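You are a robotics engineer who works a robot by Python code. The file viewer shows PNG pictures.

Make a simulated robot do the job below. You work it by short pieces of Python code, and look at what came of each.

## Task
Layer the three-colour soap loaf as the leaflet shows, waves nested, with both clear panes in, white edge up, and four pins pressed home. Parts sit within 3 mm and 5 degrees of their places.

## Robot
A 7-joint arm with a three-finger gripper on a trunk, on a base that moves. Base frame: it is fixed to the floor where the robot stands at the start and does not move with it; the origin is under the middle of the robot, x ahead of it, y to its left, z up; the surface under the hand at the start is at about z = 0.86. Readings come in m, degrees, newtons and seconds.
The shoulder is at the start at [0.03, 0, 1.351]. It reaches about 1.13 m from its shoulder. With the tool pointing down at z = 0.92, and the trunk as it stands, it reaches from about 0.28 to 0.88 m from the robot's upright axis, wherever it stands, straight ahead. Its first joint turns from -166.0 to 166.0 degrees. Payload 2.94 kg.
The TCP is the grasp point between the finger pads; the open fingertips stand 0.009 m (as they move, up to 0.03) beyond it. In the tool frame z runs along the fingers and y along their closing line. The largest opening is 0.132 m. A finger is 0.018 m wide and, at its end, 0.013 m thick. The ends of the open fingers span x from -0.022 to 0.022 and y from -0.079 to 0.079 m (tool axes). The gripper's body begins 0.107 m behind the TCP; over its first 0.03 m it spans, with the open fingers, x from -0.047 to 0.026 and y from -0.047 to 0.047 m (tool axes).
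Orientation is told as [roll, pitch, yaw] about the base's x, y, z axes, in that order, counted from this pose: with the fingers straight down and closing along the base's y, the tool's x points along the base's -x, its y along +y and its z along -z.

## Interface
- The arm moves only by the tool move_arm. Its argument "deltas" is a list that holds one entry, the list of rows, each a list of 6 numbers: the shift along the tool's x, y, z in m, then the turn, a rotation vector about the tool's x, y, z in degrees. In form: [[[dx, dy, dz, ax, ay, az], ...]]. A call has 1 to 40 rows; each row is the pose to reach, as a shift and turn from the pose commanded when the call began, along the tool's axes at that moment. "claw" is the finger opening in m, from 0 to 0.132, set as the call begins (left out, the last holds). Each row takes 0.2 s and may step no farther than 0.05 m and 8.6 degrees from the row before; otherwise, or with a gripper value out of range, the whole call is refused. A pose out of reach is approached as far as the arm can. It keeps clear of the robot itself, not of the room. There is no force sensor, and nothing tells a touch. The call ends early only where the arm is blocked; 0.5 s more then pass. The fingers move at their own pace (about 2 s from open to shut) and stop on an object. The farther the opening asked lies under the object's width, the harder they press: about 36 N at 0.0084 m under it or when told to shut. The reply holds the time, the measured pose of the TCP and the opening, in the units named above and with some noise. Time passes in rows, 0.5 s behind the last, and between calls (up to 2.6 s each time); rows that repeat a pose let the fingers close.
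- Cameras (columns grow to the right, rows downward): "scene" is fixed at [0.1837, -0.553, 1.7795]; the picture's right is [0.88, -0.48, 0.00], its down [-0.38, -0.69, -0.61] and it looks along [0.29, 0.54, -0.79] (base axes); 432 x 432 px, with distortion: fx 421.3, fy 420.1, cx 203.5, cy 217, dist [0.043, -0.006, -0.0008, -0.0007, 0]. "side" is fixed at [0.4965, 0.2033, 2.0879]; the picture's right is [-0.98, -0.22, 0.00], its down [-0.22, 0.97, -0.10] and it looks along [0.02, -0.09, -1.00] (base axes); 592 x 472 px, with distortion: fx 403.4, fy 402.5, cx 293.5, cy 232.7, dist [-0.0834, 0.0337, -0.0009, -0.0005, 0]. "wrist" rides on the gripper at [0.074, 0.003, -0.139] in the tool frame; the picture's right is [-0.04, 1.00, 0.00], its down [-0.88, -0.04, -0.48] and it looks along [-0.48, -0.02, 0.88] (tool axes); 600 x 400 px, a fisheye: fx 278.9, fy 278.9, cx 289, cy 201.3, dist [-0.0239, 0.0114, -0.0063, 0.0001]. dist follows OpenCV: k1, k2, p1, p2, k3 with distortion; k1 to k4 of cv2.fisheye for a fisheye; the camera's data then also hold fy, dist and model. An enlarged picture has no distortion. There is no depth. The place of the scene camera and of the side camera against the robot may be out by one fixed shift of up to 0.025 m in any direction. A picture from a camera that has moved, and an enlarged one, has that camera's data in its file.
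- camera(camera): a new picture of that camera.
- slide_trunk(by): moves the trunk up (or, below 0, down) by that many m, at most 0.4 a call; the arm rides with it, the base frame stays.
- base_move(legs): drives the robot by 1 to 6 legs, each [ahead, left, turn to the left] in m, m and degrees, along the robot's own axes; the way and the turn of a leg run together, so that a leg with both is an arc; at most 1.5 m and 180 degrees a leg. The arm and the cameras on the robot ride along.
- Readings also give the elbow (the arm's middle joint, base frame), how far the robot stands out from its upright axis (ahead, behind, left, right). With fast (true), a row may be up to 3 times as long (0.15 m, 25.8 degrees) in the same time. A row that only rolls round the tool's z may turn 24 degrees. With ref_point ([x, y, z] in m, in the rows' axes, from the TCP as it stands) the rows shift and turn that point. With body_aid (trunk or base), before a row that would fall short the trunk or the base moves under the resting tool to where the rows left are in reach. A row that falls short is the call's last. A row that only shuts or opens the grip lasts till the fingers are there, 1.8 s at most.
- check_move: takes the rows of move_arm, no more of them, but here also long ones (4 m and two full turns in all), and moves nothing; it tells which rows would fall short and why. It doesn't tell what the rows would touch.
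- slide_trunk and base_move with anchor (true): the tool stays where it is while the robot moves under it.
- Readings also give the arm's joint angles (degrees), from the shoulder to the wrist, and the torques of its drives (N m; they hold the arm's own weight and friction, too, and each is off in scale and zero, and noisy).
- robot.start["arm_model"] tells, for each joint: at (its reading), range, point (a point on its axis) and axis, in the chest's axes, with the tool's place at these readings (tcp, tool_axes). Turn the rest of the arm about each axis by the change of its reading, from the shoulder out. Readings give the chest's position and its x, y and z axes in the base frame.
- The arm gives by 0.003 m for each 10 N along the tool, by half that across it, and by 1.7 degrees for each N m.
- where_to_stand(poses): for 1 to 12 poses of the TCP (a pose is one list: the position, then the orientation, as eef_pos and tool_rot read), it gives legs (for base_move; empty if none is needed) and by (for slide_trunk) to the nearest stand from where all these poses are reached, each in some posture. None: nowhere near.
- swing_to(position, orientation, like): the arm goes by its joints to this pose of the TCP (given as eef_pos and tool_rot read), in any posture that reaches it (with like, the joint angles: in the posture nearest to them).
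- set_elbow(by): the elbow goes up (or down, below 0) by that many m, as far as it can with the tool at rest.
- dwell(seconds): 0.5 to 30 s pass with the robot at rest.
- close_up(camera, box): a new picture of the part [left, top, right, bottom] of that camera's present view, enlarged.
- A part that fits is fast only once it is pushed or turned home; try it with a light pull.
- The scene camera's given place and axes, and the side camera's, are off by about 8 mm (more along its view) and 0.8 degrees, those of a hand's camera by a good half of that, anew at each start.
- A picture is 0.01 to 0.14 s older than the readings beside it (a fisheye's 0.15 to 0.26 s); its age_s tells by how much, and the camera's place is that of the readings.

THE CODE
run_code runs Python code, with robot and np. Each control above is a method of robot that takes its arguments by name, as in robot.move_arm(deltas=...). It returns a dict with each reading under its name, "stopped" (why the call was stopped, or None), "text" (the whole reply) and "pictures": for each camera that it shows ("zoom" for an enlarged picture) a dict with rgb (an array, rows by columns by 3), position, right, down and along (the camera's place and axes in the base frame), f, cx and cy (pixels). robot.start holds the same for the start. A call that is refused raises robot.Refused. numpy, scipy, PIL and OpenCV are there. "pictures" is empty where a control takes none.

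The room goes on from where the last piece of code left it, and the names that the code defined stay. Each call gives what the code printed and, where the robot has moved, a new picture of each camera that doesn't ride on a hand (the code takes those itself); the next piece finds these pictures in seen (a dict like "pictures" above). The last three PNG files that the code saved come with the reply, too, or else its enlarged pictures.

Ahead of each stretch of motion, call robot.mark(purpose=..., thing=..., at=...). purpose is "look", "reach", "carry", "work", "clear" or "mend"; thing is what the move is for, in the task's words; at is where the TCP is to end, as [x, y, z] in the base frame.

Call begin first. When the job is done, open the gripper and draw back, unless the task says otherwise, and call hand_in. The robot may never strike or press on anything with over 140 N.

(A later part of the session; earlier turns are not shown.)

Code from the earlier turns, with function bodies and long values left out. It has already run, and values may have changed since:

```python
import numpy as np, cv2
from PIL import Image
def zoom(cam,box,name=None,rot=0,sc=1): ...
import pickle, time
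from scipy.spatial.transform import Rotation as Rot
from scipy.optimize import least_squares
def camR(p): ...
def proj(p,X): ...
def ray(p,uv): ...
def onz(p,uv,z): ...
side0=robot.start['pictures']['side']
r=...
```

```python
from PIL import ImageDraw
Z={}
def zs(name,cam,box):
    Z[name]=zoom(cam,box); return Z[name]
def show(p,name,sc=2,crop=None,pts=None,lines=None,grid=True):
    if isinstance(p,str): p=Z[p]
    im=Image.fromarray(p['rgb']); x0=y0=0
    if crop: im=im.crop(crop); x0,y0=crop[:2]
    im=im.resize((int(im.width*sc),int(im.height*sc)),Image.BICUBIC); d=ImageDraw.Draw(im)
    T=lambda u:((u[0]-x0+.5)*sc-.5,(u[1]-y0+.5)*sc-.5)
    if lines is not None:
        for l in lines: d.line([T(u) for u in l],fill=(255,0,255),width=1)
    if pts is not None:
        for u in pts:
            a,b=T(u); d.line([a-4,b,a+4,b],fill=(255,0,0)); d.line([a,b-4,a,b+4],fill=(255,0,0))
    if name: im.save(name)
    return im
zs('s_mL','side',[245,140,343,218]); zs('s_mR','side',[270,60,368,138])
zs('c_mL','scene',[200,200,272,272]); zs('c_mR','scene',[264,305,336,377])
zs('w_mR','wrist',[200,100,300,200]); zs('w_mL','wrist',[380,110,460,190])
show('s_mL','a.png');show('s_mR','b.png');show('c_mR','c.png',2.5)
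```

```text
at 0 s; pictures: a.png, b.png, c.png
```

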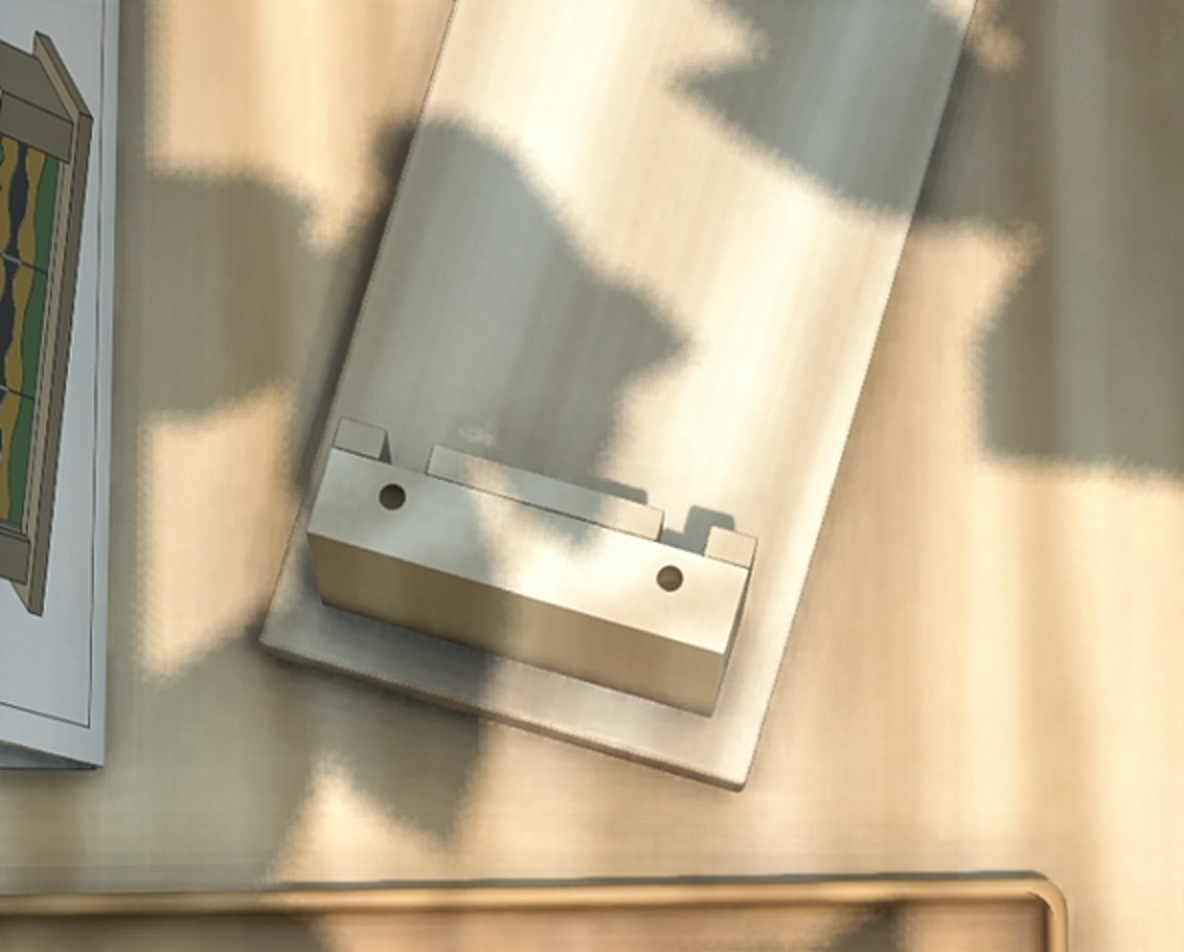

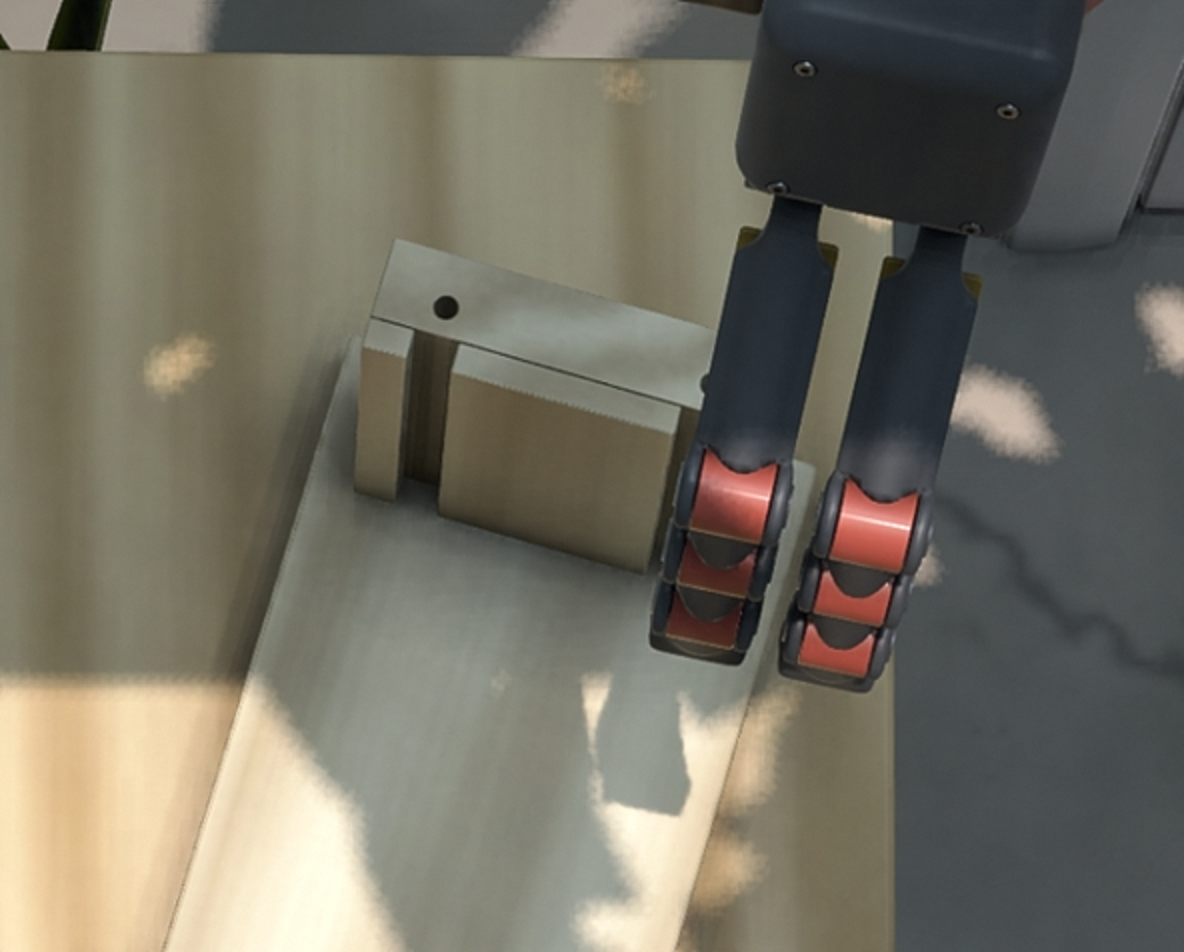

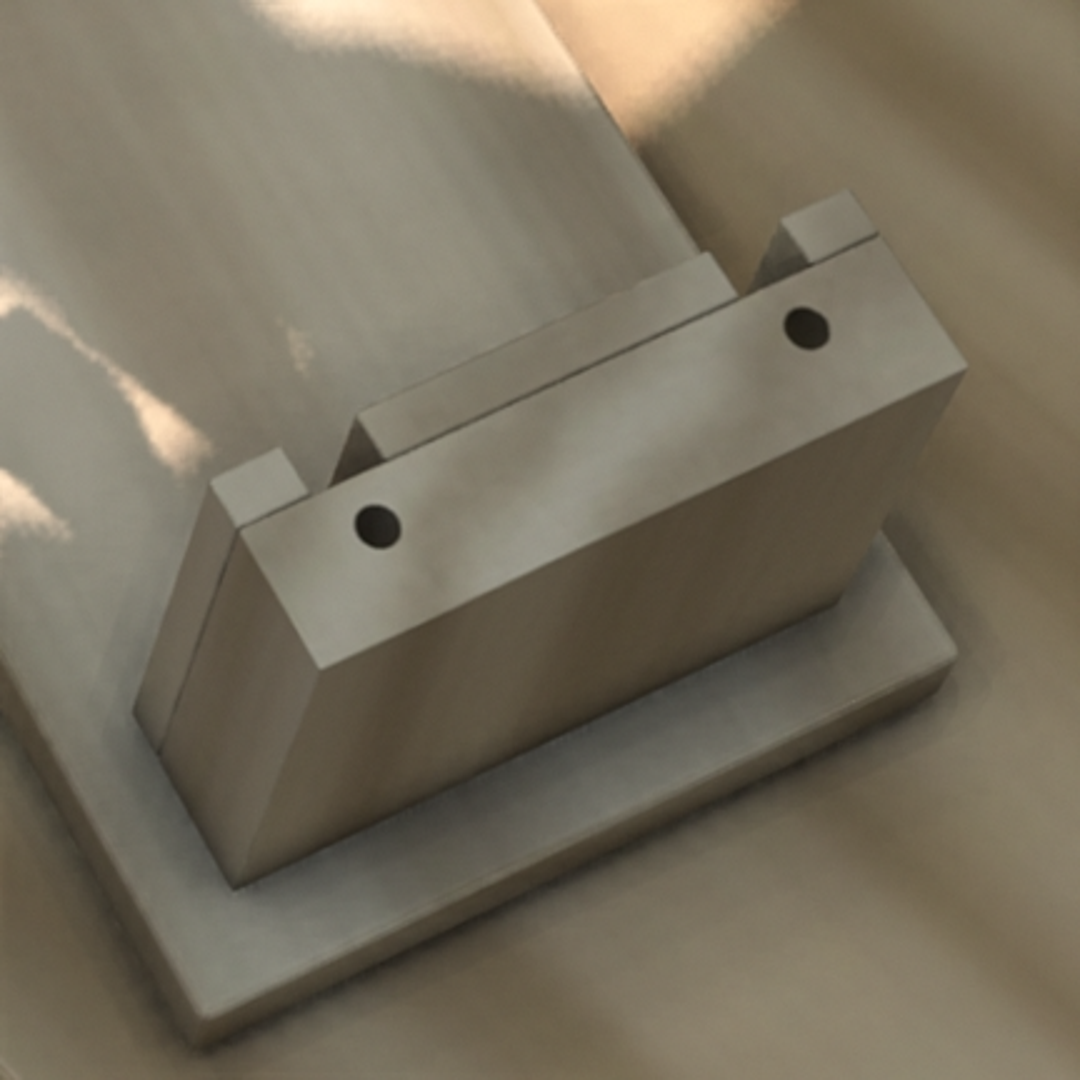

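```python
show('c_mL','a.png',2.5);show('w_mR','b.png');show('w_mL','c.png')
```

```text
at 0 s; pictures: a.png, b.png, c.png
```

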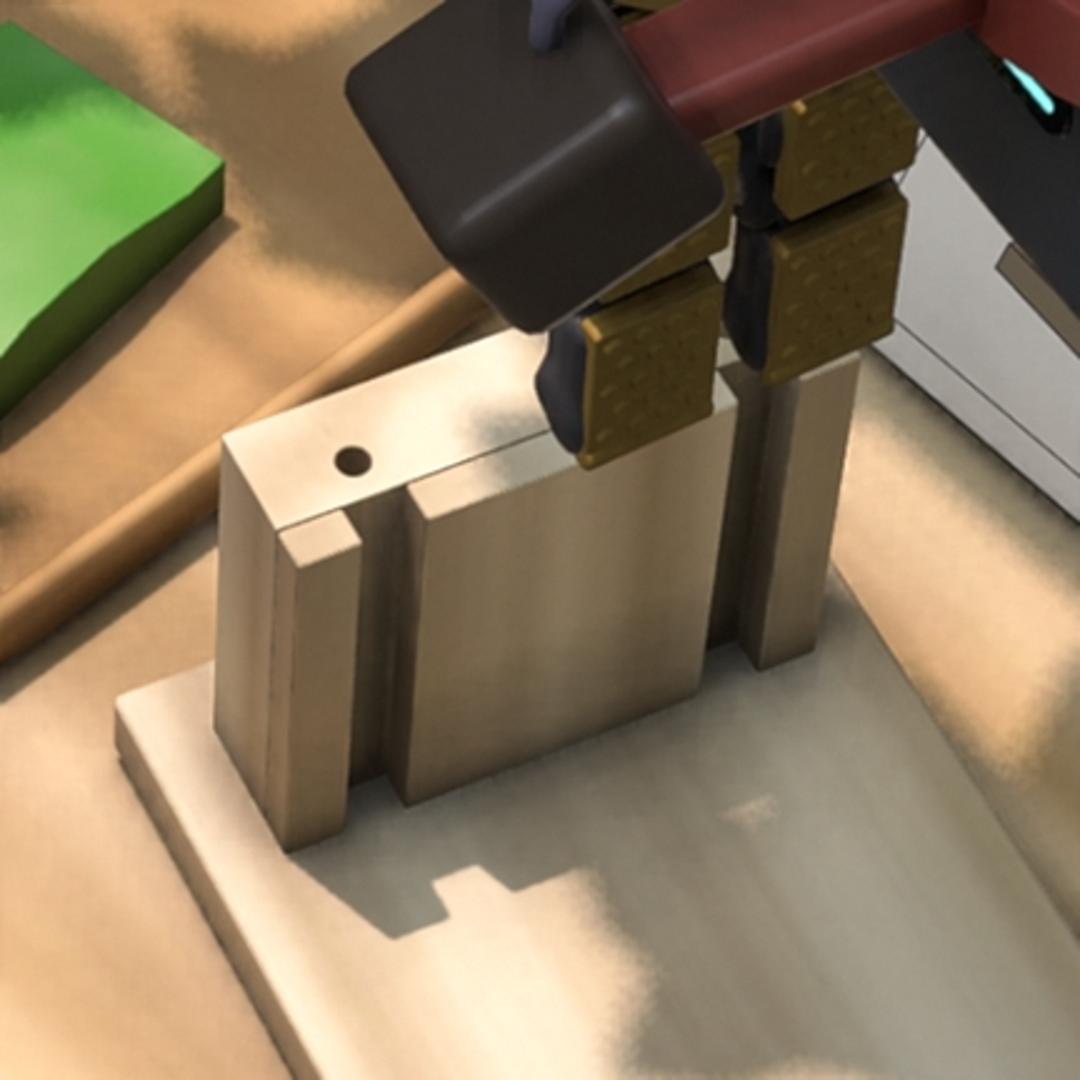

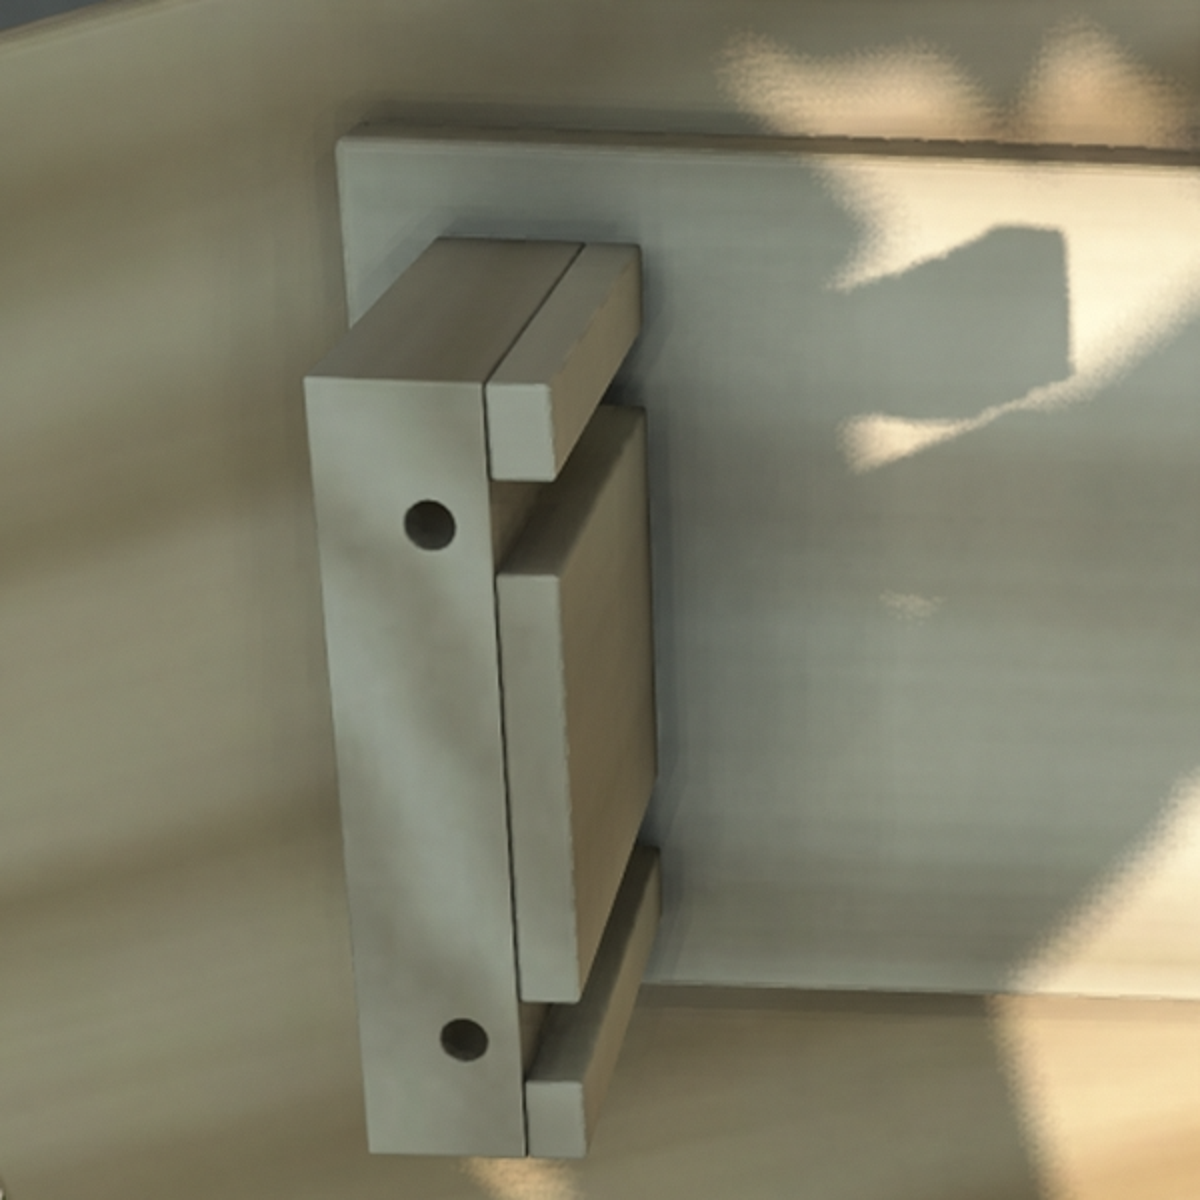

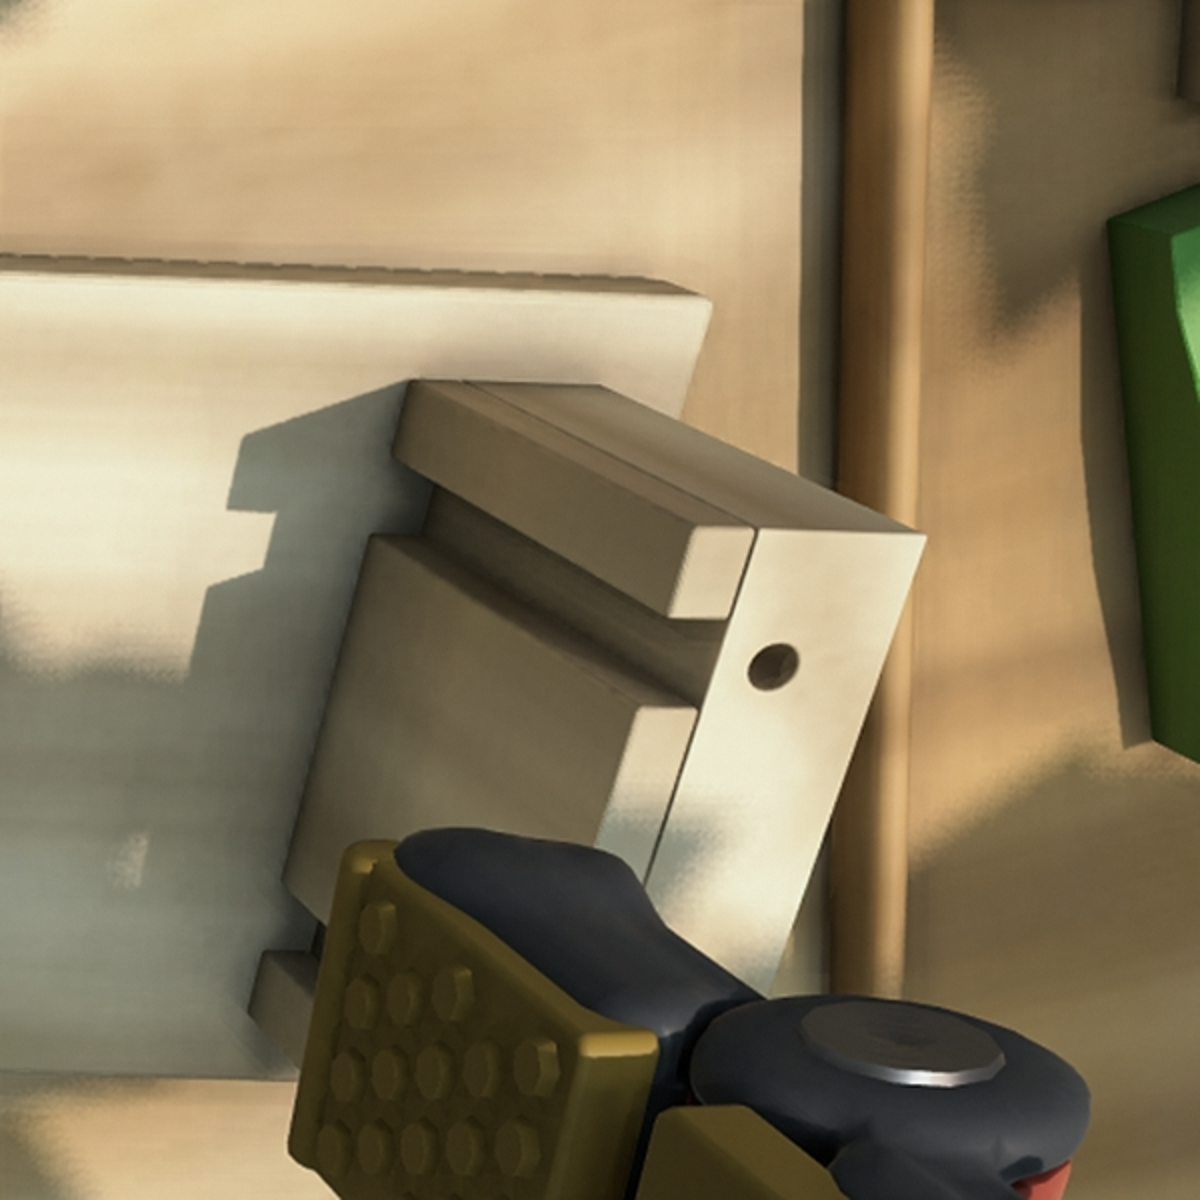

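```python
P={}; PR={}   # parameter values, priors (mean, sigma)
def addp(n,v,s=None):
    P[n]=float(v)
    if s: PR[n]=(float(v),s)
for c,st,sr in(('side',0.016,0.014),('scene',0.016,0.014),('wrist',0.005,0.008)):
    for a in 'xyz': addp(f'{c}_t{a}',0,st); addp(f'{c}_r{a}',0,sr)
for n,v in dict(mx=.575,my=-.2,mz=.872,ma=0,Lin=.12,Lb=.127,Lo=.147,Wo=.05,Ws1=.028,Ws2=.039,H=.075,Lh=.135,Wh=.033,Lp=.16,Wp=.06,Tp=.01).items(): addp(n,v,0.1)
CAM={}  # view name -> (camera, pose key)
def reg(name,cam,key=None):
    CAM[name]=(cam,key)
    if key and key+'_tx' not in P:
        for a in 'xyz': addp(f'{key}_t{a}',0,0.0004); addp(f'{key}_r{a}',0,0.0015)
def corr(p,cam,key=None,Q=None):
    Q=Q or P
    t=np.array([Q[f'{cam}_t{a}'] for a in 'xyz']); r=np.array([Q[f'{cam}_r{a}'] for a in 'xyz'])
    R=camR(p); U,_,Vt=np.linalg.svd(R); R=U@Vt
    pos=p['position']+R@t; R2=R@Rot.from_rotvec(r).as_matrix()
    if key and key+'_tx' in Q:
        t=np.array([Q[f'{key}_t{a}'] for a in 'xyz']); r=np.array([Q[f'{key}_r{a}'] for a in 'xyz'])
        dR=Rot.from_rotvec(r).as_matrix(); tcp=pos+R@np.array([0,0.0,0.157])
        pos=tcp+dR@(pos-tcp)+t; R2=dR@R2
    q=dict(p); q['position']=pos; q['right'],q['down'],q['along']=R2.T
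    return q
def V(name,Q=None): return corr(Z[name],*CAM[name],Q=Q)
def M2W(uvw,Q=None):
    Q=Q or P; uvw=np.atleast_2d(uvw); a=Q['ma']
    eu=np.array([-np.sin(a),np.cos(a),0]); ev=np.array([np.cos(a),np.sin(a),0])
    return np.array([Q['mx'],Q['my'],Q['mz']])+uvw[:,:1]*eu+uvw[:,1:2]*ev+uvw[:,2:3]*np.array([0,0,1.])
def W2M(X,Q=None):
    Q=Q or P; d=np.atleast_2d(X)-np.array([Q['mx'],Q['my'],Q['mz']]); a=Q['ma']
    return np.c_[d@np.array([-np.sin(a),np.cos(a),0]),d@np.array([np.cos(a),np.sin(a),0]),d[:,2]]
def val(s,Q):
    if s=='0': return 0.
    return -Q[s[1:]] if s[0]=='-' else Q[s]
def point(spec,Q):
    if ',' in spec: return M2W([val(s,Q) for s in spec.split(',')],Q)[0]
    return np.array([Q[spec+'_x'],Q[spec+'_y'],Q[spec+'_z'] if spec+'_z' in Q else Q[ZOF[spec]]])
ZOF={}
OBS={}
def obs(view,sc,d,sig=1.0,off=(0,0)):
    for k,uv in d.items():
        OBS.setdefault(view,{})[k]=((np.array(uv,float)+.5)/sc-.5+np.array(off), sig*(0.5 if 'Lh' in k else 1))
EXTRA=[]
def solve(verbose=True):
    names=list(P); x0=np.array([P[n] for n in names])
    def res(x,det=False):
        Q=dict(zip(names,x)); out=[]; D={}
        for v,o in OBS.items():
            q=V(v,Q); X=np.array([point(k,Q) for k in o]); e=proj(q,X)-np.array([a[0] for a in o.values()])
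            D[v]=dict(zip(o,e)); out.append((e/np.array([a[1] for a in o.values()])[:,None]).ravel())
        for f in EXTRA: out.append(np.atleast_1d(f(Q)))
        out.append([(Q[n]-m)/s for n,(m,s) in PR.items()])
        return D if det else np.concatenate(out)
    s=least_squares(res,x0,x_scale=0.001,loss='soft_l1',f_scale=2.5)
    P.update(zip(names,s.x)); C=np.linalg.inv(s.jac.T@s.jac); global SD; SD=dict(zip(names,np.sqrt(np.diag(C))))
    if verbose:
        for v,d in res(s.x,True).items():
            e=np.array(list(d.values())); print(v,len(e),'rms %.2f'%np.sqrt((e**2).mean()),{k:np.round(x,1).tolist() for k,x in d.items() if np.hypot(*x)>2.5})
def pp(pref=None,names=None):
    print('; '.join(f'{n} {P[n]*1000:.1f}±{SD[n]*1000:.1f}' for n in (names or P) if pref is None or n.startswith(pref)))
for n in('s_mL','s_mR'): reg(n,'side')
for n in('c_mL','c_mR'): reg(n,'scene')
for n in('w_mL','w_mR'): reg(n,'wrist','k0')
obs('s_mL',2,{'Lh,Wh,H':(392.5,496),'Lh,-Wh,H':(670,578),'Lo,Wo,H':(307,531),'Lo,-Wo,H':(724,654),'Lo,Wo,0':(324,604),'Lo,-Wo,0':(711,717),'Lb,Wo,H':(332,447),'Lb,-Wo,H':(749,568),'Lin,Wo,H':(341,417),'Lin,Ws2,H':(388,430),'Lin,Ws1,H':(435,445),'Lin,-Ws1,H':(663,511),'Lin,-Ws2,H':(711,525),'Lin,-Wo,H':(757,538),'Lp,Wp,0':(260,641),'Lp,-Wp,0':(745,785)})
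obs('s_mR',2,{'-Lh,Wh,H':(446,307),'-Lo,Wo,H':(397,238),'-Lb,Wo,H':(371,317),'-Lb,Ws1,H':(459,343),'-Lb,-Ws1,H':(680,407),'-Lin,Wo,0':(355,490),'-Lin,Ws2,0':(394,501),'-Lin,Ws1,0':(438,514),'-Lin,-Ws1,0':(644,574)})
obs('c_mR',2.5,{'-Lh,-Wh,H':(378,526.5),'-Lh,Wh,H':(807,328),'-Lo,-Wo,H':(322,670),'-Lo,Wo,H':(968,366),'-Lb,-Wo,H':(240,529),'-Lb,Wo,H':(880,234),'-Lin,-Wo,H':(210,480),'-Lin,Wo,H':(849,189),'-Lin,-Ws2,H':(280,447),'-Lin,-Ws1,H':(357,413),'-Lin,Ws1,H':(709,251),'-Lin,Ws2,H':(781,219),'-Lo,-Wo,0':(236,889),'-Lo,Wo,0':(836,603),'-Lin,-Wo,0':(133,712),'-Lp,-Wp,0':(203,1020),'-Lp,Wp,0':(958,655),'-Lp,-Wp,-Tp':(198,1050)})
obs('c_mL',2.5,{'Lh,-Wh,H':(353,461),'Lo,-Wo,H':(222,436),'Lb,-Wo,H':(277,531),'Lin,-Wo,H':(299,568),'Lin,-Ws2,H':(362,543),'Lin,-Ws1,H':(428,519),'Lin,-Wo,0':(286,853),'Lin,-Ws2,0':(345,830),'Lin,-Ws1,0':(407,806),'Lin,Ws1,0':(698,692),'Lin,Ws2,0':(759,671),'Lin,Wo,0':(814,650),'Lo,-Wo,0':(215,729),'Lp,-Wp,0':(116,699)})
obs('w_mR',2,{'-Lh,-Wh,H':(430,524.5),'-Lh,Wh,H':(464.5,1040),'-Lo,-Wo,H':(304,377),'-Lo,Wo,H':(369,1152),'-Lb,-Wo,H':(485,382),'-Lb,Wo,H':(527,1156),'-Lin,-Wo,H':(550,384),'-Lin,-Ws2,H':(554,480),'-Lin,-Ws1,H':(559,575),'-Lin,Ws1,H':(579,1002),'-Lin,Ws2,H':(583,1081),'-Lin,Wo,H':(586,1157),'-Lo,-Wo,0':(438,237),'-Lin,-Wo,0':(640,245),'-Lin,-Ws1,0':(645,407),'-Lin,Ws2,0':(660,847),'-Lp,-Wp,0':(336,139)})
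obs('w_mL',2,{'Lh,-Wh,H':(773.5,667),'Lo,-Wo,H':(927,535),'Lb,-Wo,H':(756,528),'Lin,-Wo,H':(695,526),'Lin,-Ws2,H':(667,618),'Lin,-Ws1,H':(638,706),'Lin,-Wo,0':(411,379),'Lin,-Ws2,0':(392,456),'Lin,-Ws1,0':(371,534),'Lin,Ws1,0':(283,881),'Lin,Ws2,0':(263,950),'Lo,-Wo,0':(603,386),'Lp,-Wp,0':(713,297)})
solve(); pp()
```

```text
s_mL 16 rms 0.39 {}
s_mR 9 rms 0.52 {}
c_mR 18 rms 0.80 {'-Lp,Wp,0': [2.3, -1.9], '-Lp,-Wp,-Tp': [-2.5, -0.7]}
c_mL 14 rms 0.60 {}
w_mR 17 rms 0.44 {}
w_mL 13 rms 0.86 {'Lp,-Wp,0': [2.7, 1.9]}
side_tx -4.4±6.6; side_rx -2.1±2.4; side_ty 2.4±7.7; side_ry 7.9±2.3; side_tz -1.8±12.1; side_rz 5.4±6.2; scene_tx 2.0±5.3; scene_rx 12.0±1.9; scene_ty -19.5±5.1; scene_ry -6.4±4.0; scene_tz 5.4±9.3; scene_rz -1.2±5.0; wrist_tx -1.8±4.7; wrist_rx 0.0±2.0; wrist_ty -1.4±4.7; wrist_ry -3.7±3.4; wrist_tz 0.2±4.8; wrist_rz -3.3±5.5; mx 545.2±5.3; my -179.8±4.9; mz 884.9±9.9; ma -74.3±6.2; Lin 134.6±2.2; Lb 142.1±2.3; Lo 163.2±2.6; Wo 50.9±0.8; Ws1 28.1±0.5; Ws2 39.8±0.6; H 84.2±1.4; Lh 149.6±2.4; Wh 34.0±0.5; Lp 176.7±2.8; Wp 63.6±1.0; Tp 13.7±1.3; k0_tx -0.0±0.4; k0_rx -0.1±1.5; k0_ty -0.0±0.4; k0_ry -0.0±1.5; k0_tz -0.0±0.4; k0_rz 0.1±1.5
at 0 s; pictures: none, as the robot has not moved
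```

```python
def mosaic(cam,box,tile,f,name=None,step=0.85):
    base=robot.camera(camera=cam)['pictures'][cam]
    l,t,r,b=box; tw,th=tile
    xs=np.linspace(l,r-tw,max(1,int(np.ceil((r-l-tw)/(tw*step)))+1)); ys=np.linspace(t,b-th,max(1,int(np.ceil((b-t-th)/(th*step)))+1))
    d=ray(base,[[l,t],[r,t],[l,b],[r,b]])@camR(base); n=d[:,:2]/d[:,2:]
    lo=n.min(0); hi=n.max(0); W,H=((hi-lo)*f).astype(int); cx,cy=-lo*f
    acc=np.zeros((H,W,3),np.float32); wt=np.zeros((H,W),np.float32)
    for x in xs:
        for y in ys:
            z=zoom(cam,[int(x),int(y),int(x)+tw,int(y)+th]); s=f/z['f']
            A=np.array([[s,0,cx-s*z['cx']],[0,s,cy-s*z['cy']]])
            h,w=z['rgb'].shape[:2]; m=np.minimum.outer(np.minimum(np.arange(h),np.arange(h)[::-1]),np.minimum(np.arange(w),np.arange(w)[::-1])).astype(np.float32)
            m=cv2.warpAffine(m,A,(W,H)); acc+=cv2.warpAffine(z['rgb'].astype(np.float32),A,(W,H),flags=cv2.INTER_CUBIC)*m[...,None]; wt+=m
    p={k:z[k] for k in('position','right','down','along')}; p.update(f=f,cx=cx,cy=cy,rgb=np.clip(acc/np.maximum(wt,1e-6)[...,None],0,255).astype(np.uint8))
    if name: Z[name]=p
    return p
mosaic('side',[176,208,344,418],(98,78),2420,'s_tray'); reg('s_tray','side')
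mosaic('scene',[56,76,272,262],(72,72),2520,'c_tray'); reg('c_tray','scene')
show('s_tray','a.png',1);show('c_tray','b.png',1)
print(Z['s_tray']['rgb'].shape,Z['c_tray']['rgb'].shape)
```

```text
(1290, 1030, 3) (1110, 1286, 3)
at 0 s; pictures: a.png, b.png
```

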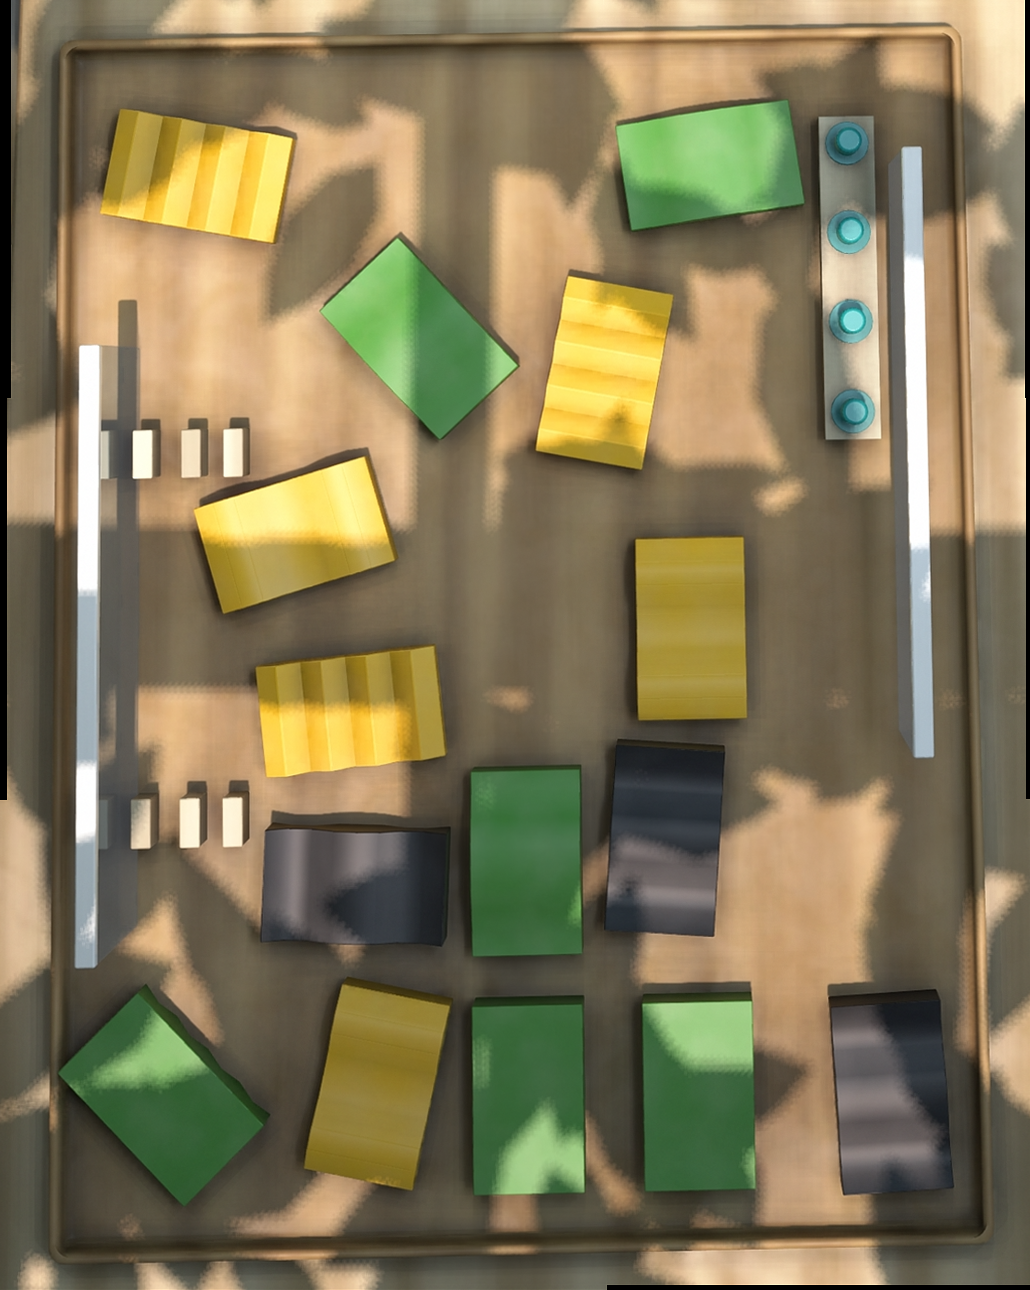

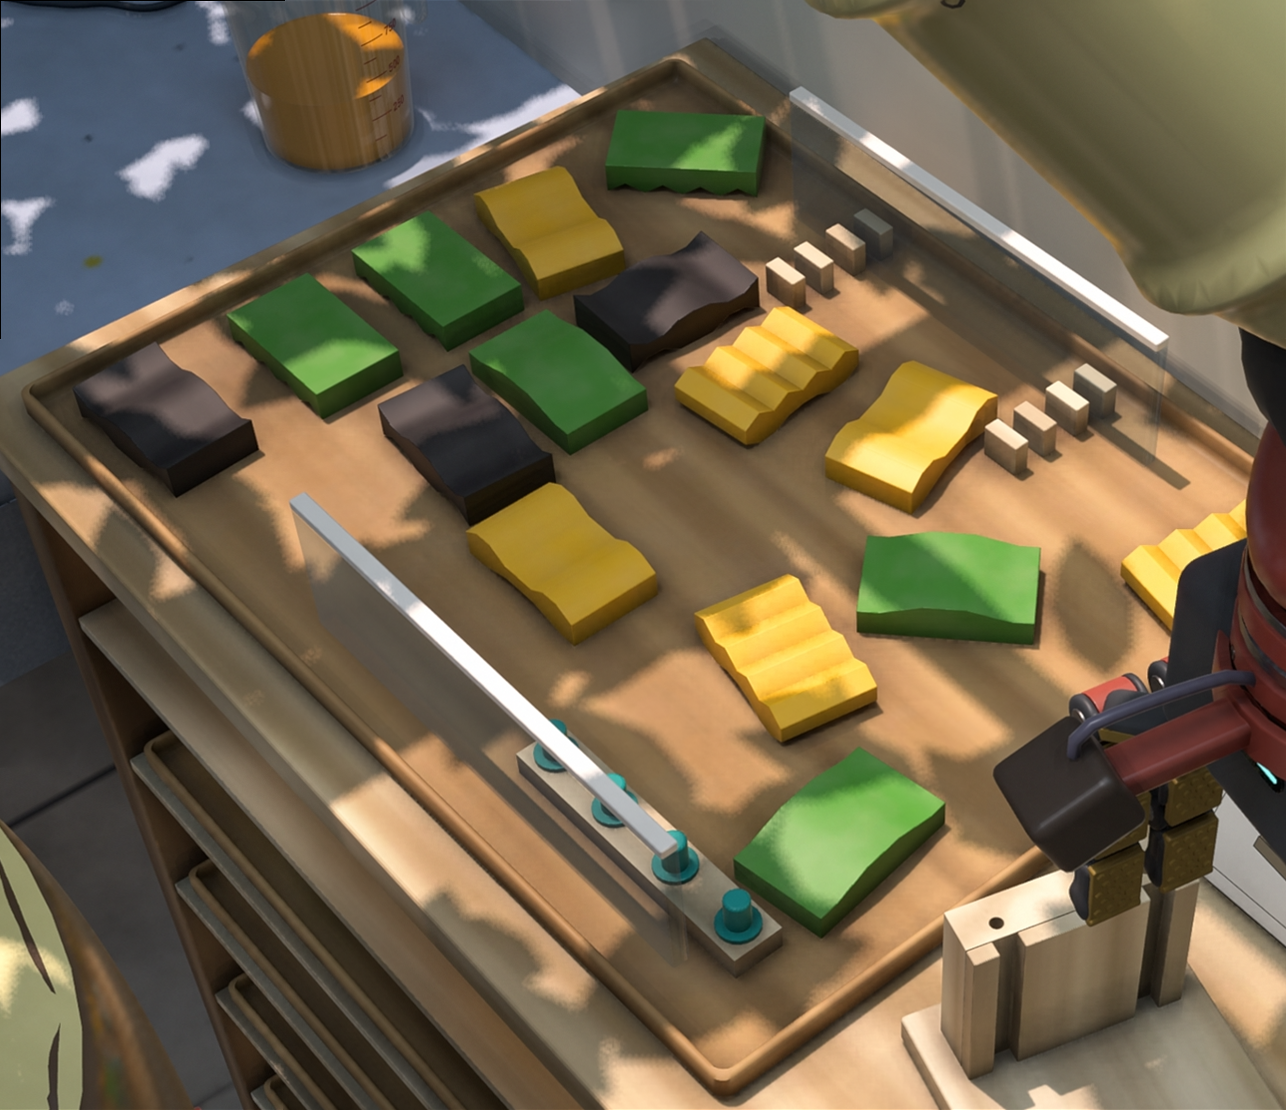

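```python
SC={'A1':[(616,126),(787,100),(804,203),(632,230)],'A2':[(320,310),(440,439),(518,366),(399,237)],'A3':[(472,771),(473,956),(582,954),(581,769)],
'B1':[(194,509),(366,457),(395,560),(223,614)],'B2':[(636,540),(639,719),(747,717),(744,538)],'B3':[(343,984),(305,1168),(412,1190),(450,1004)],
'C1':[(617,745),(605,929),(713,936),(724,751)],'C2':[(265,830),(447,833),(444,945),(261,941)],'C3':[(831,1004),(843,1195),(953,1189),(940,999)],
'D1':[(121,110),(293,137),(274,243),(102,213)],'D2':[(568,276),(536,451),(642,469),(673,294)],'D3':[(256,668),(433,647),(445,755),(268,777)],
'E1':[(140,994),(265,1125),(184,1205),(59,1074)],'E2':[(473,1005),(474,1195),(585,1192),(584,1003)],'E3':[(643,1003),(645,1191),(756,1189),(752,1001)]}
addp('sL',.088,.01);addp('sW',.052,.01);addp('tz',.875,.05)
for t in 'ABCDE': addp('h'+t,.015,.02)
_point0=point
def point(spec,Q):
    if spec[0]=='@':
        n,a,b,top=spec[1:].split(':'); th=Q[n+'_a']; e1=np.array([np.cos(th),np.sin(th)]); e2=np.array([-e1[1],e1[0]])
        xy=np.array([Q[n+'_x'],Q[n+'_y']])+int(a)*Q['sL']/2*e1+int(b)*Q['sW']/2*e2
        return np.r_[xy,Q['tz']+(Q['h'+n[0]] if top=='t' else 0)]
    return _point0(spec,Q)
KEY={}
for n,c in SC.items():
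    X=onz(V('s_tray'),c,0.89)[:,:2]; m=X.mean(0); e=(X[1]-X[0]+X[2]-X[3]); th=np.arctan2(e[1],e[0])
    addp(n+'_x',m[0],.1);addp(n+'_y',m[1],.1);addp(n+'_a',th,1)
    e1=np.array([np.cos(th),np.sin(th)]); e2=np.array([-e1[1],e1[0]])
    KEY[n]=[f'@{n}:{int(np.sign((x-m)@e1))}:{int(np.sign((x-m)@e2))}:' for x in X]
    obs('s_tray',1,{k+'t':u for k,u in zip(KEY[n],c)},1.3)
CC={'A1':{2:[(735,861),(736,885)],1:[(822,909),(821,934)],0:[(944,804),(944,826)],3:[(858,749)]},
'A2':{1:[(867,537)],0:[(1041,548)],3:[(1035,623),(1033,643)],2:[(858,610),(857,632)]},
'A3':{2:[(470,351)],1:[(549,309)],0:[(647,387),(647,407)],3:[(569,432),(570,452)]},
'E1':{2:[(618,111)],3:[(765,116)],0:[(757,172),(755,194)],1:[(606,166),(607,189)]},
'E2':{2:[(352,249)],1:[(429,211)],0:[(521,284)],3:[(444,324),(446,348)]},
'E3':{2:[(228,315)],1:[(308,274)],0:[(400,351)],3:[(319,394),(322,418)]},
'C1':{2:[(379,404)],1:[(464,366)],0:[(552,457)],3:[(467,499)]},
'C3':{2:[(75,384)],1:[(157,343)],0:[(250,421)],3:[(169,467)]},
'B2':{3:[(573,620),(575,641)],0:[(657,574)]},
'B1':{1:[(912,491),(912,511)],2:[(826,458)]}}
for n,d in CC.items():
    for i,l in d.items():
        obs('c_tray',1,{KEY[n][i]+s:u for s,u in zip('tb',l)},1.5)
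def addpt(n,views,zof=None):
    A=np.zeros((3,3));b=np.zeros(3)
    for v,u in views.items():
        q=V(v); d=ray(q,u)[0]; M=np.eye(3)-np.outer(d,d); A+=M; b+=M@q['position']
        obs(v,1,{n:u})
    X=np.linalg.solve(A,b) if len(views)>1 else onz(q,u,P[zof])[0]
    addp(n+'_x',X[0],.2);addp(n+'_y',X[1],.2)
    if zof: ZOF[n]=zof
    else: addp(n+'_z',X[2],.2)
addp('pz',.96,.05); addp('kz',.905,.05); addp('bz',.89,.05)
addpt('N0',{'s_tray':(911.5,147),'c_tray':(671,852)},'pz'); addpt('N1',{'s_tray':(924,757),'c_tray':(298,496)},'pz')
addpt('F0',{'s_tray':(89.5,346),'c_tray':(1162,343)},'pz'); addpt('F1',{'s_tray':(86,967),'c_tray':(796,91)},'pz')
addpt('K1',{'s_tray':(849,141.5),'c_tray':(736,898)},'kz'); addpt('K2',{'s_tray':(851.5,230)},'kz'); addpt('K3',{'s_tray':(854,320)},'kz'); addpt('K4',{'s_tray':(856,411)},'kz')
addpt('Hb0',{'s_tray':(873,116),'c_tray':(737,958)},'bz'); addpt('Hb1',{'s_tray':(819,117),'c_tray':(781,928)},'bz'); addpt('Hb2',{'s_tray':(881,438),'c_tray':(516,753)},'bz')
t0=time.time(); solve(); print(time.time()-t0); pp()
```

```text
s_mL 16 rms 0.38 {}
s_mR 9 rms 0.62 {}
c_mR 18 rms 0.81 {'-Lp,Wp,0': [1.7, -1.8], '-Lp,-Wp,-Tp': [-2.9, -0.8]}
c_mL 14 rms 0.66 {}
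w_mR 17 rms 0.44 {}
w_mL 13 rms 0.85 {'Lp,-Wp,0': [2.7, 2.0]}
s_tray 71 rms 0.70 {'@C3:-1:-1:t': [0.6, 2.7]}
c_tray 57 rms 1.71 {'@A1:1:-1:b': [-0.7, -7.7], '@A1:1:1:t': [-0.8, 9.8], '@A1:1:1:b': [0.8, 2.9], '@A1:-1:1:b': [0.5, -4.9], '@E2:-1:1:t': [-0.7, 2.6], '@C3:1:1:t': [-0.7, 3.0], '@B2:-1:1:t': [-0.5, 3.9], '@B1:1:-1:t': [-0.4, -2.9]}
5.19432520866394
side_tx -4.8±6.1; side_rx 0.1±1.2; side_ty 4.5±6.6; side_ry 8.0±2.1; side_tz -0.3±10.9; side_rz 5.8±6.1; scene_tx 0.6±5.2; scene_rx 12.0±1.1; scene_ty -19.5±4.8; scene_ry -5.0±3.9; scene_tz 5.1±8.7; scene_rz -2.6±4.9; wrist_tx -2.0±4.6; wrist_rx -0.3±2.0; wrist_ty -1.2±4.6; wrist_ry -3.6±3.4; wrist_tz -0.0±4.6; wrist_rz -3.5±5.5; mx 545.3±5.0; my -180.0±4.7; mz 885.3±8.6; ma -74.1±6.2; Lin 134.6±1.9; Lb 142.1±2.0; Lo 163.2±2.3; Wo 50.9±0.7; Ws1 28.1±0.4; Ws2 39.8±0.6; H 84.1±1.2; Lh 149.6±2.1; Wh 34.0±0.5; Lp 176.6±2.5; Wp 63.6±0.9; Tp 13.9±1.3; k0_tx -0.0±0.4; k0_rx -0.1±1.5; k0_ty -0.0±0.4; k0_ry -0.0±1.5; k0_tz -0.0±0.4; k0_rz 0.1±1.5; sL 87.1±1.2; sW 52.3±0.7; tz 873.5±8.8; hA 13.7±0.6; hB 14.0±0.9; hC 18.6±0.7; hD 13.9±4.7; hE 16.0±0.6; A1_x 519.5±5.2; A1_y 102.4±6.4; A1_a -2770.3±7.8; A2_x 642.0±6.3; A2_y 217.1±7.7; A2_a 2542.6±7.9; A3_x 534.8±6.4; A3_y 453.2±10.3; A3_a 1798.9±7.9; B1_x 680.2±6.9; B1_y 323.9±8.9; B1_a -2629.5±8.4; B2_x 480.6±5.8; B2_y 327.3±8.8; B2_a 1802.0±8.3; B3_x 581.7±7.1; B3_y 570.5±11.8; B3_a 1589.0±8.7; C1_x 471.6±6.1; C1_y 427.8±10.0; C1_a 1721.0±8.0; C2_x 613.2±6.9; C2_y 481.0±10.7; C2_a -2948.7±8.7; C3_x 339.9±6.5; C3_y 522.6±11.2; C3_a 1840.1±8.1; D1_x 767.4±7.3; D1_y 162.0±7.3; D1_a -3091.8±9.0; D2_x 548.7±5.7; D2_y 214.3±7.5; D2_a 1610.6±8.9; D3_x 634.2±6.8; D3_y 401.1±9.8; D3_a -2809.0±8.8; E1_x 681.0±7.8; E1_y 597.4±12.3; E1_a 2569.9±8.2; E2_x 509.5±6.8; E2_y 560.6±11.7; E2_a 1798.6±8.0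; E3_x 430.1±6.5; E3_y 541.9±11.4; E3_a 1801.8±7.9; pz 953.8±7.9; kz 904.5±8.5; bz 885.8±8.6; N0_x 427.5±4.9; N0_y 79.7±6.1; N1_x 364.7±5.8; N1_y 355.6±9.1; F0_x 783.0±7.6; F0_y 252.9±8.3; F1_x 718.7±7.8; F1_y 527.0±11.4; K1_x 455.1±5.0; K1_y 78.6±6.1; K2_x 444.8±5.1; K2_y 121.0±6.5; K3_x 434.6±5.2; K3_y 163.8±7.0; K4_x 424.5±5.3; K4_y 206.8±7.4; Hb0_x 445.8±4.9; Hb0_y 61.6±6.0; Hb1_x 471.1±5.0; Hb1_y 67.5±6.0; Hb2_x 408.4±5.3; Hb2_y 217.2±7.5
at 0 s; pictures: none, as the robot has not moved
```

```python
def rect(q,O,e1,e2,r1,r2,res=0.0001):
    a=np.arange(r1[0],r1[1],res); b=np.arange(r2[1],r2[0],-res); A,B=np.meshgrid(a,b)
    X=np.array(O)+A.reshape(-1,1)*np.array(e1)+B.reshape(-1,1)*np.array(e2); uv=proj(q,X).astype(np.float32)
    return cv2.remap(q['rgb'],uv[:,0].reshape(A.shape),uv[:,1].reshape(A.shape),cv2.INTER_CUBIC)
def sideface(n,q,res=0.0002):
    th=P[n+'_a']; e1=np.array([np.cos(th),np.sin(th),0]); e2=np.array([-e1[1],e1[0],0]); c=np.array([P[n+'_x'],P[n+'_y'],P['tz']])
    s=np.sign((q['position']-c)@e2)
    im=rect(q,c+s*e2*P['sW']/2,e1*(-s),[0,0,1],(-.055,.055),(-.006,.03),res)
    im=np.clip(255*(im/255.)**0.6,0,255).astype(np.uint8)
    cv2.putText(im,n,(2,16),0,.6,(255,0,0),2)
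    for x in(-P['sL']/2,0,P['sL']/2): im[::4,int((x+.055)/res)]=(255,0,255)
    for zz in(0,.01,.02): im[int((.03-zz)/res),::6]=(255,0,255)
    return im
q=V('c_tray'); ims=[sideface(n,q) for n in ['A1','A2','B1','B2','C2','C3','D2','D3','E1','A3']]
Image.fromarray(np.vstack([np.hstack(ims[i:i+2]) for i in range(0,10,2)])).save('a.png')
show('c_tray','b.png',4,(700,720,980,980),pts=proj(q,[point(k+s,P) for k in KEY['A1'] for s in 'tb']))
```

```text
at 0 s; pictures: a.png, b.png
```

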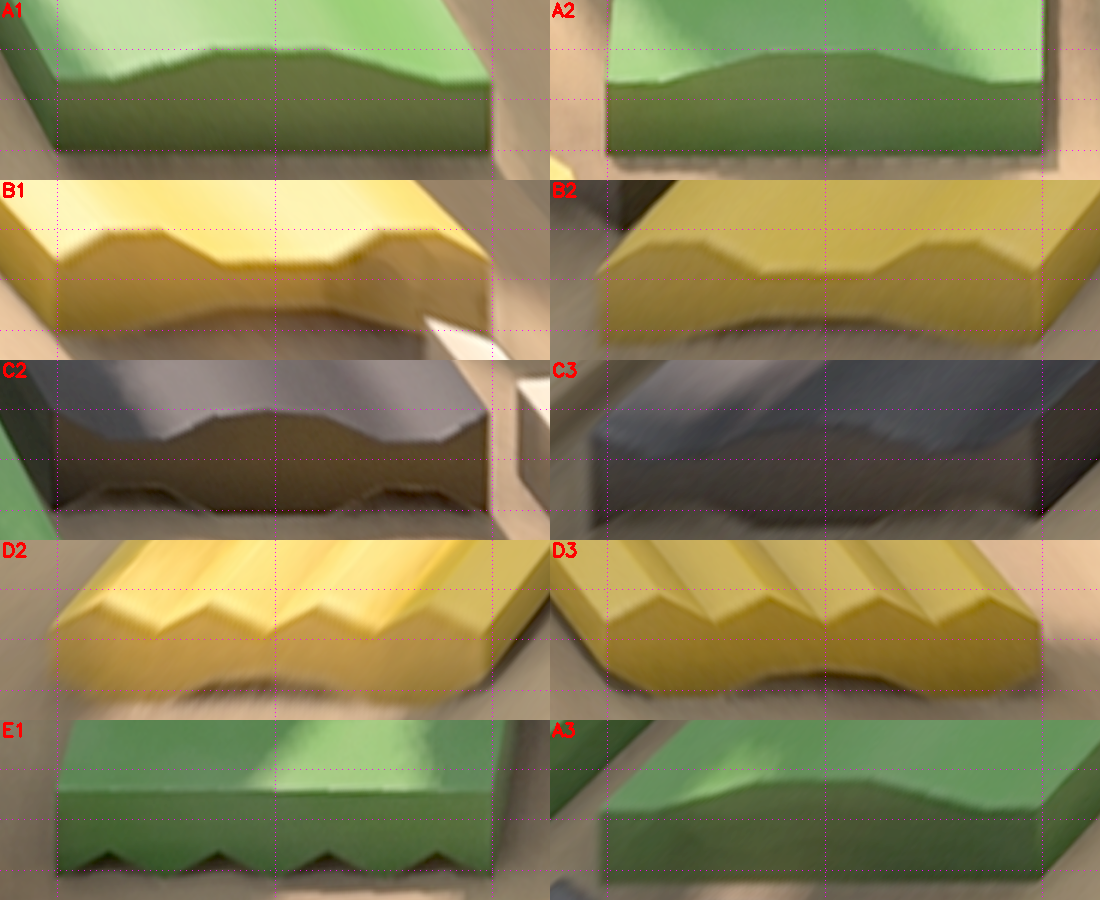

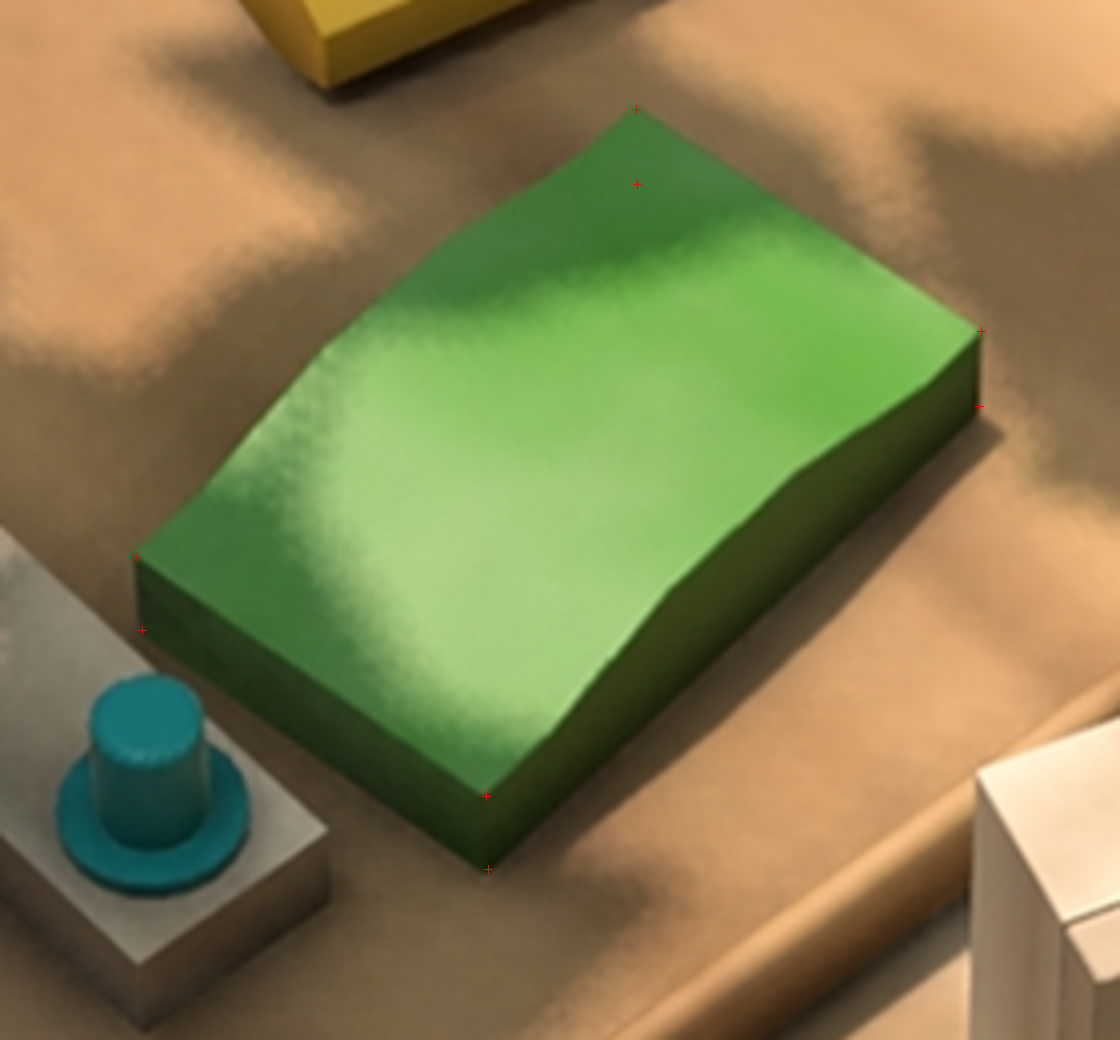

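```python
for k in KEY['A1']:
    for s in 'tb': OBS['c_tray'].pop(k+s,None)
mosaic('wrist',[236,218,342,280],(50,50),1600,'w_leaf'); 
show('w_leaf','a.png',2)
q=corr(side0,'side')
print('blue edge',onz(q,[[440,424],[350,424]],0.86),onz(q,[[440,424]],0.7),onz(q,[[440,407]],0.2))
print('table',onz(q,[[345,65],[345,420],[169,420],[185,65]],0.868))
print('wall foot', onz(q,[[169,300]],0.868))
z=zoom('side',[160,215,258,293],'b.png',0,2)
```

```text
blue edge [[-0.038   0.5658  0.86  ]
 [ 0.2298  0.6181  0.86  ]] [[-0.1081  0.6123  0.7   ]] [[-0.3117  0.6811  0.2   ]]
table [[ 0.4684 -0.4733  0.868 ]
 [ 0.2486  0.6068  0.868 ]
 [ 0.759   0.7184  0.868 ]
 [ 0.9716 -0.3647  0.868 ]]
wall foot [[0.8394 0.3713 0.868 ]]
at 0 s; pictures: a.png, b.png
```

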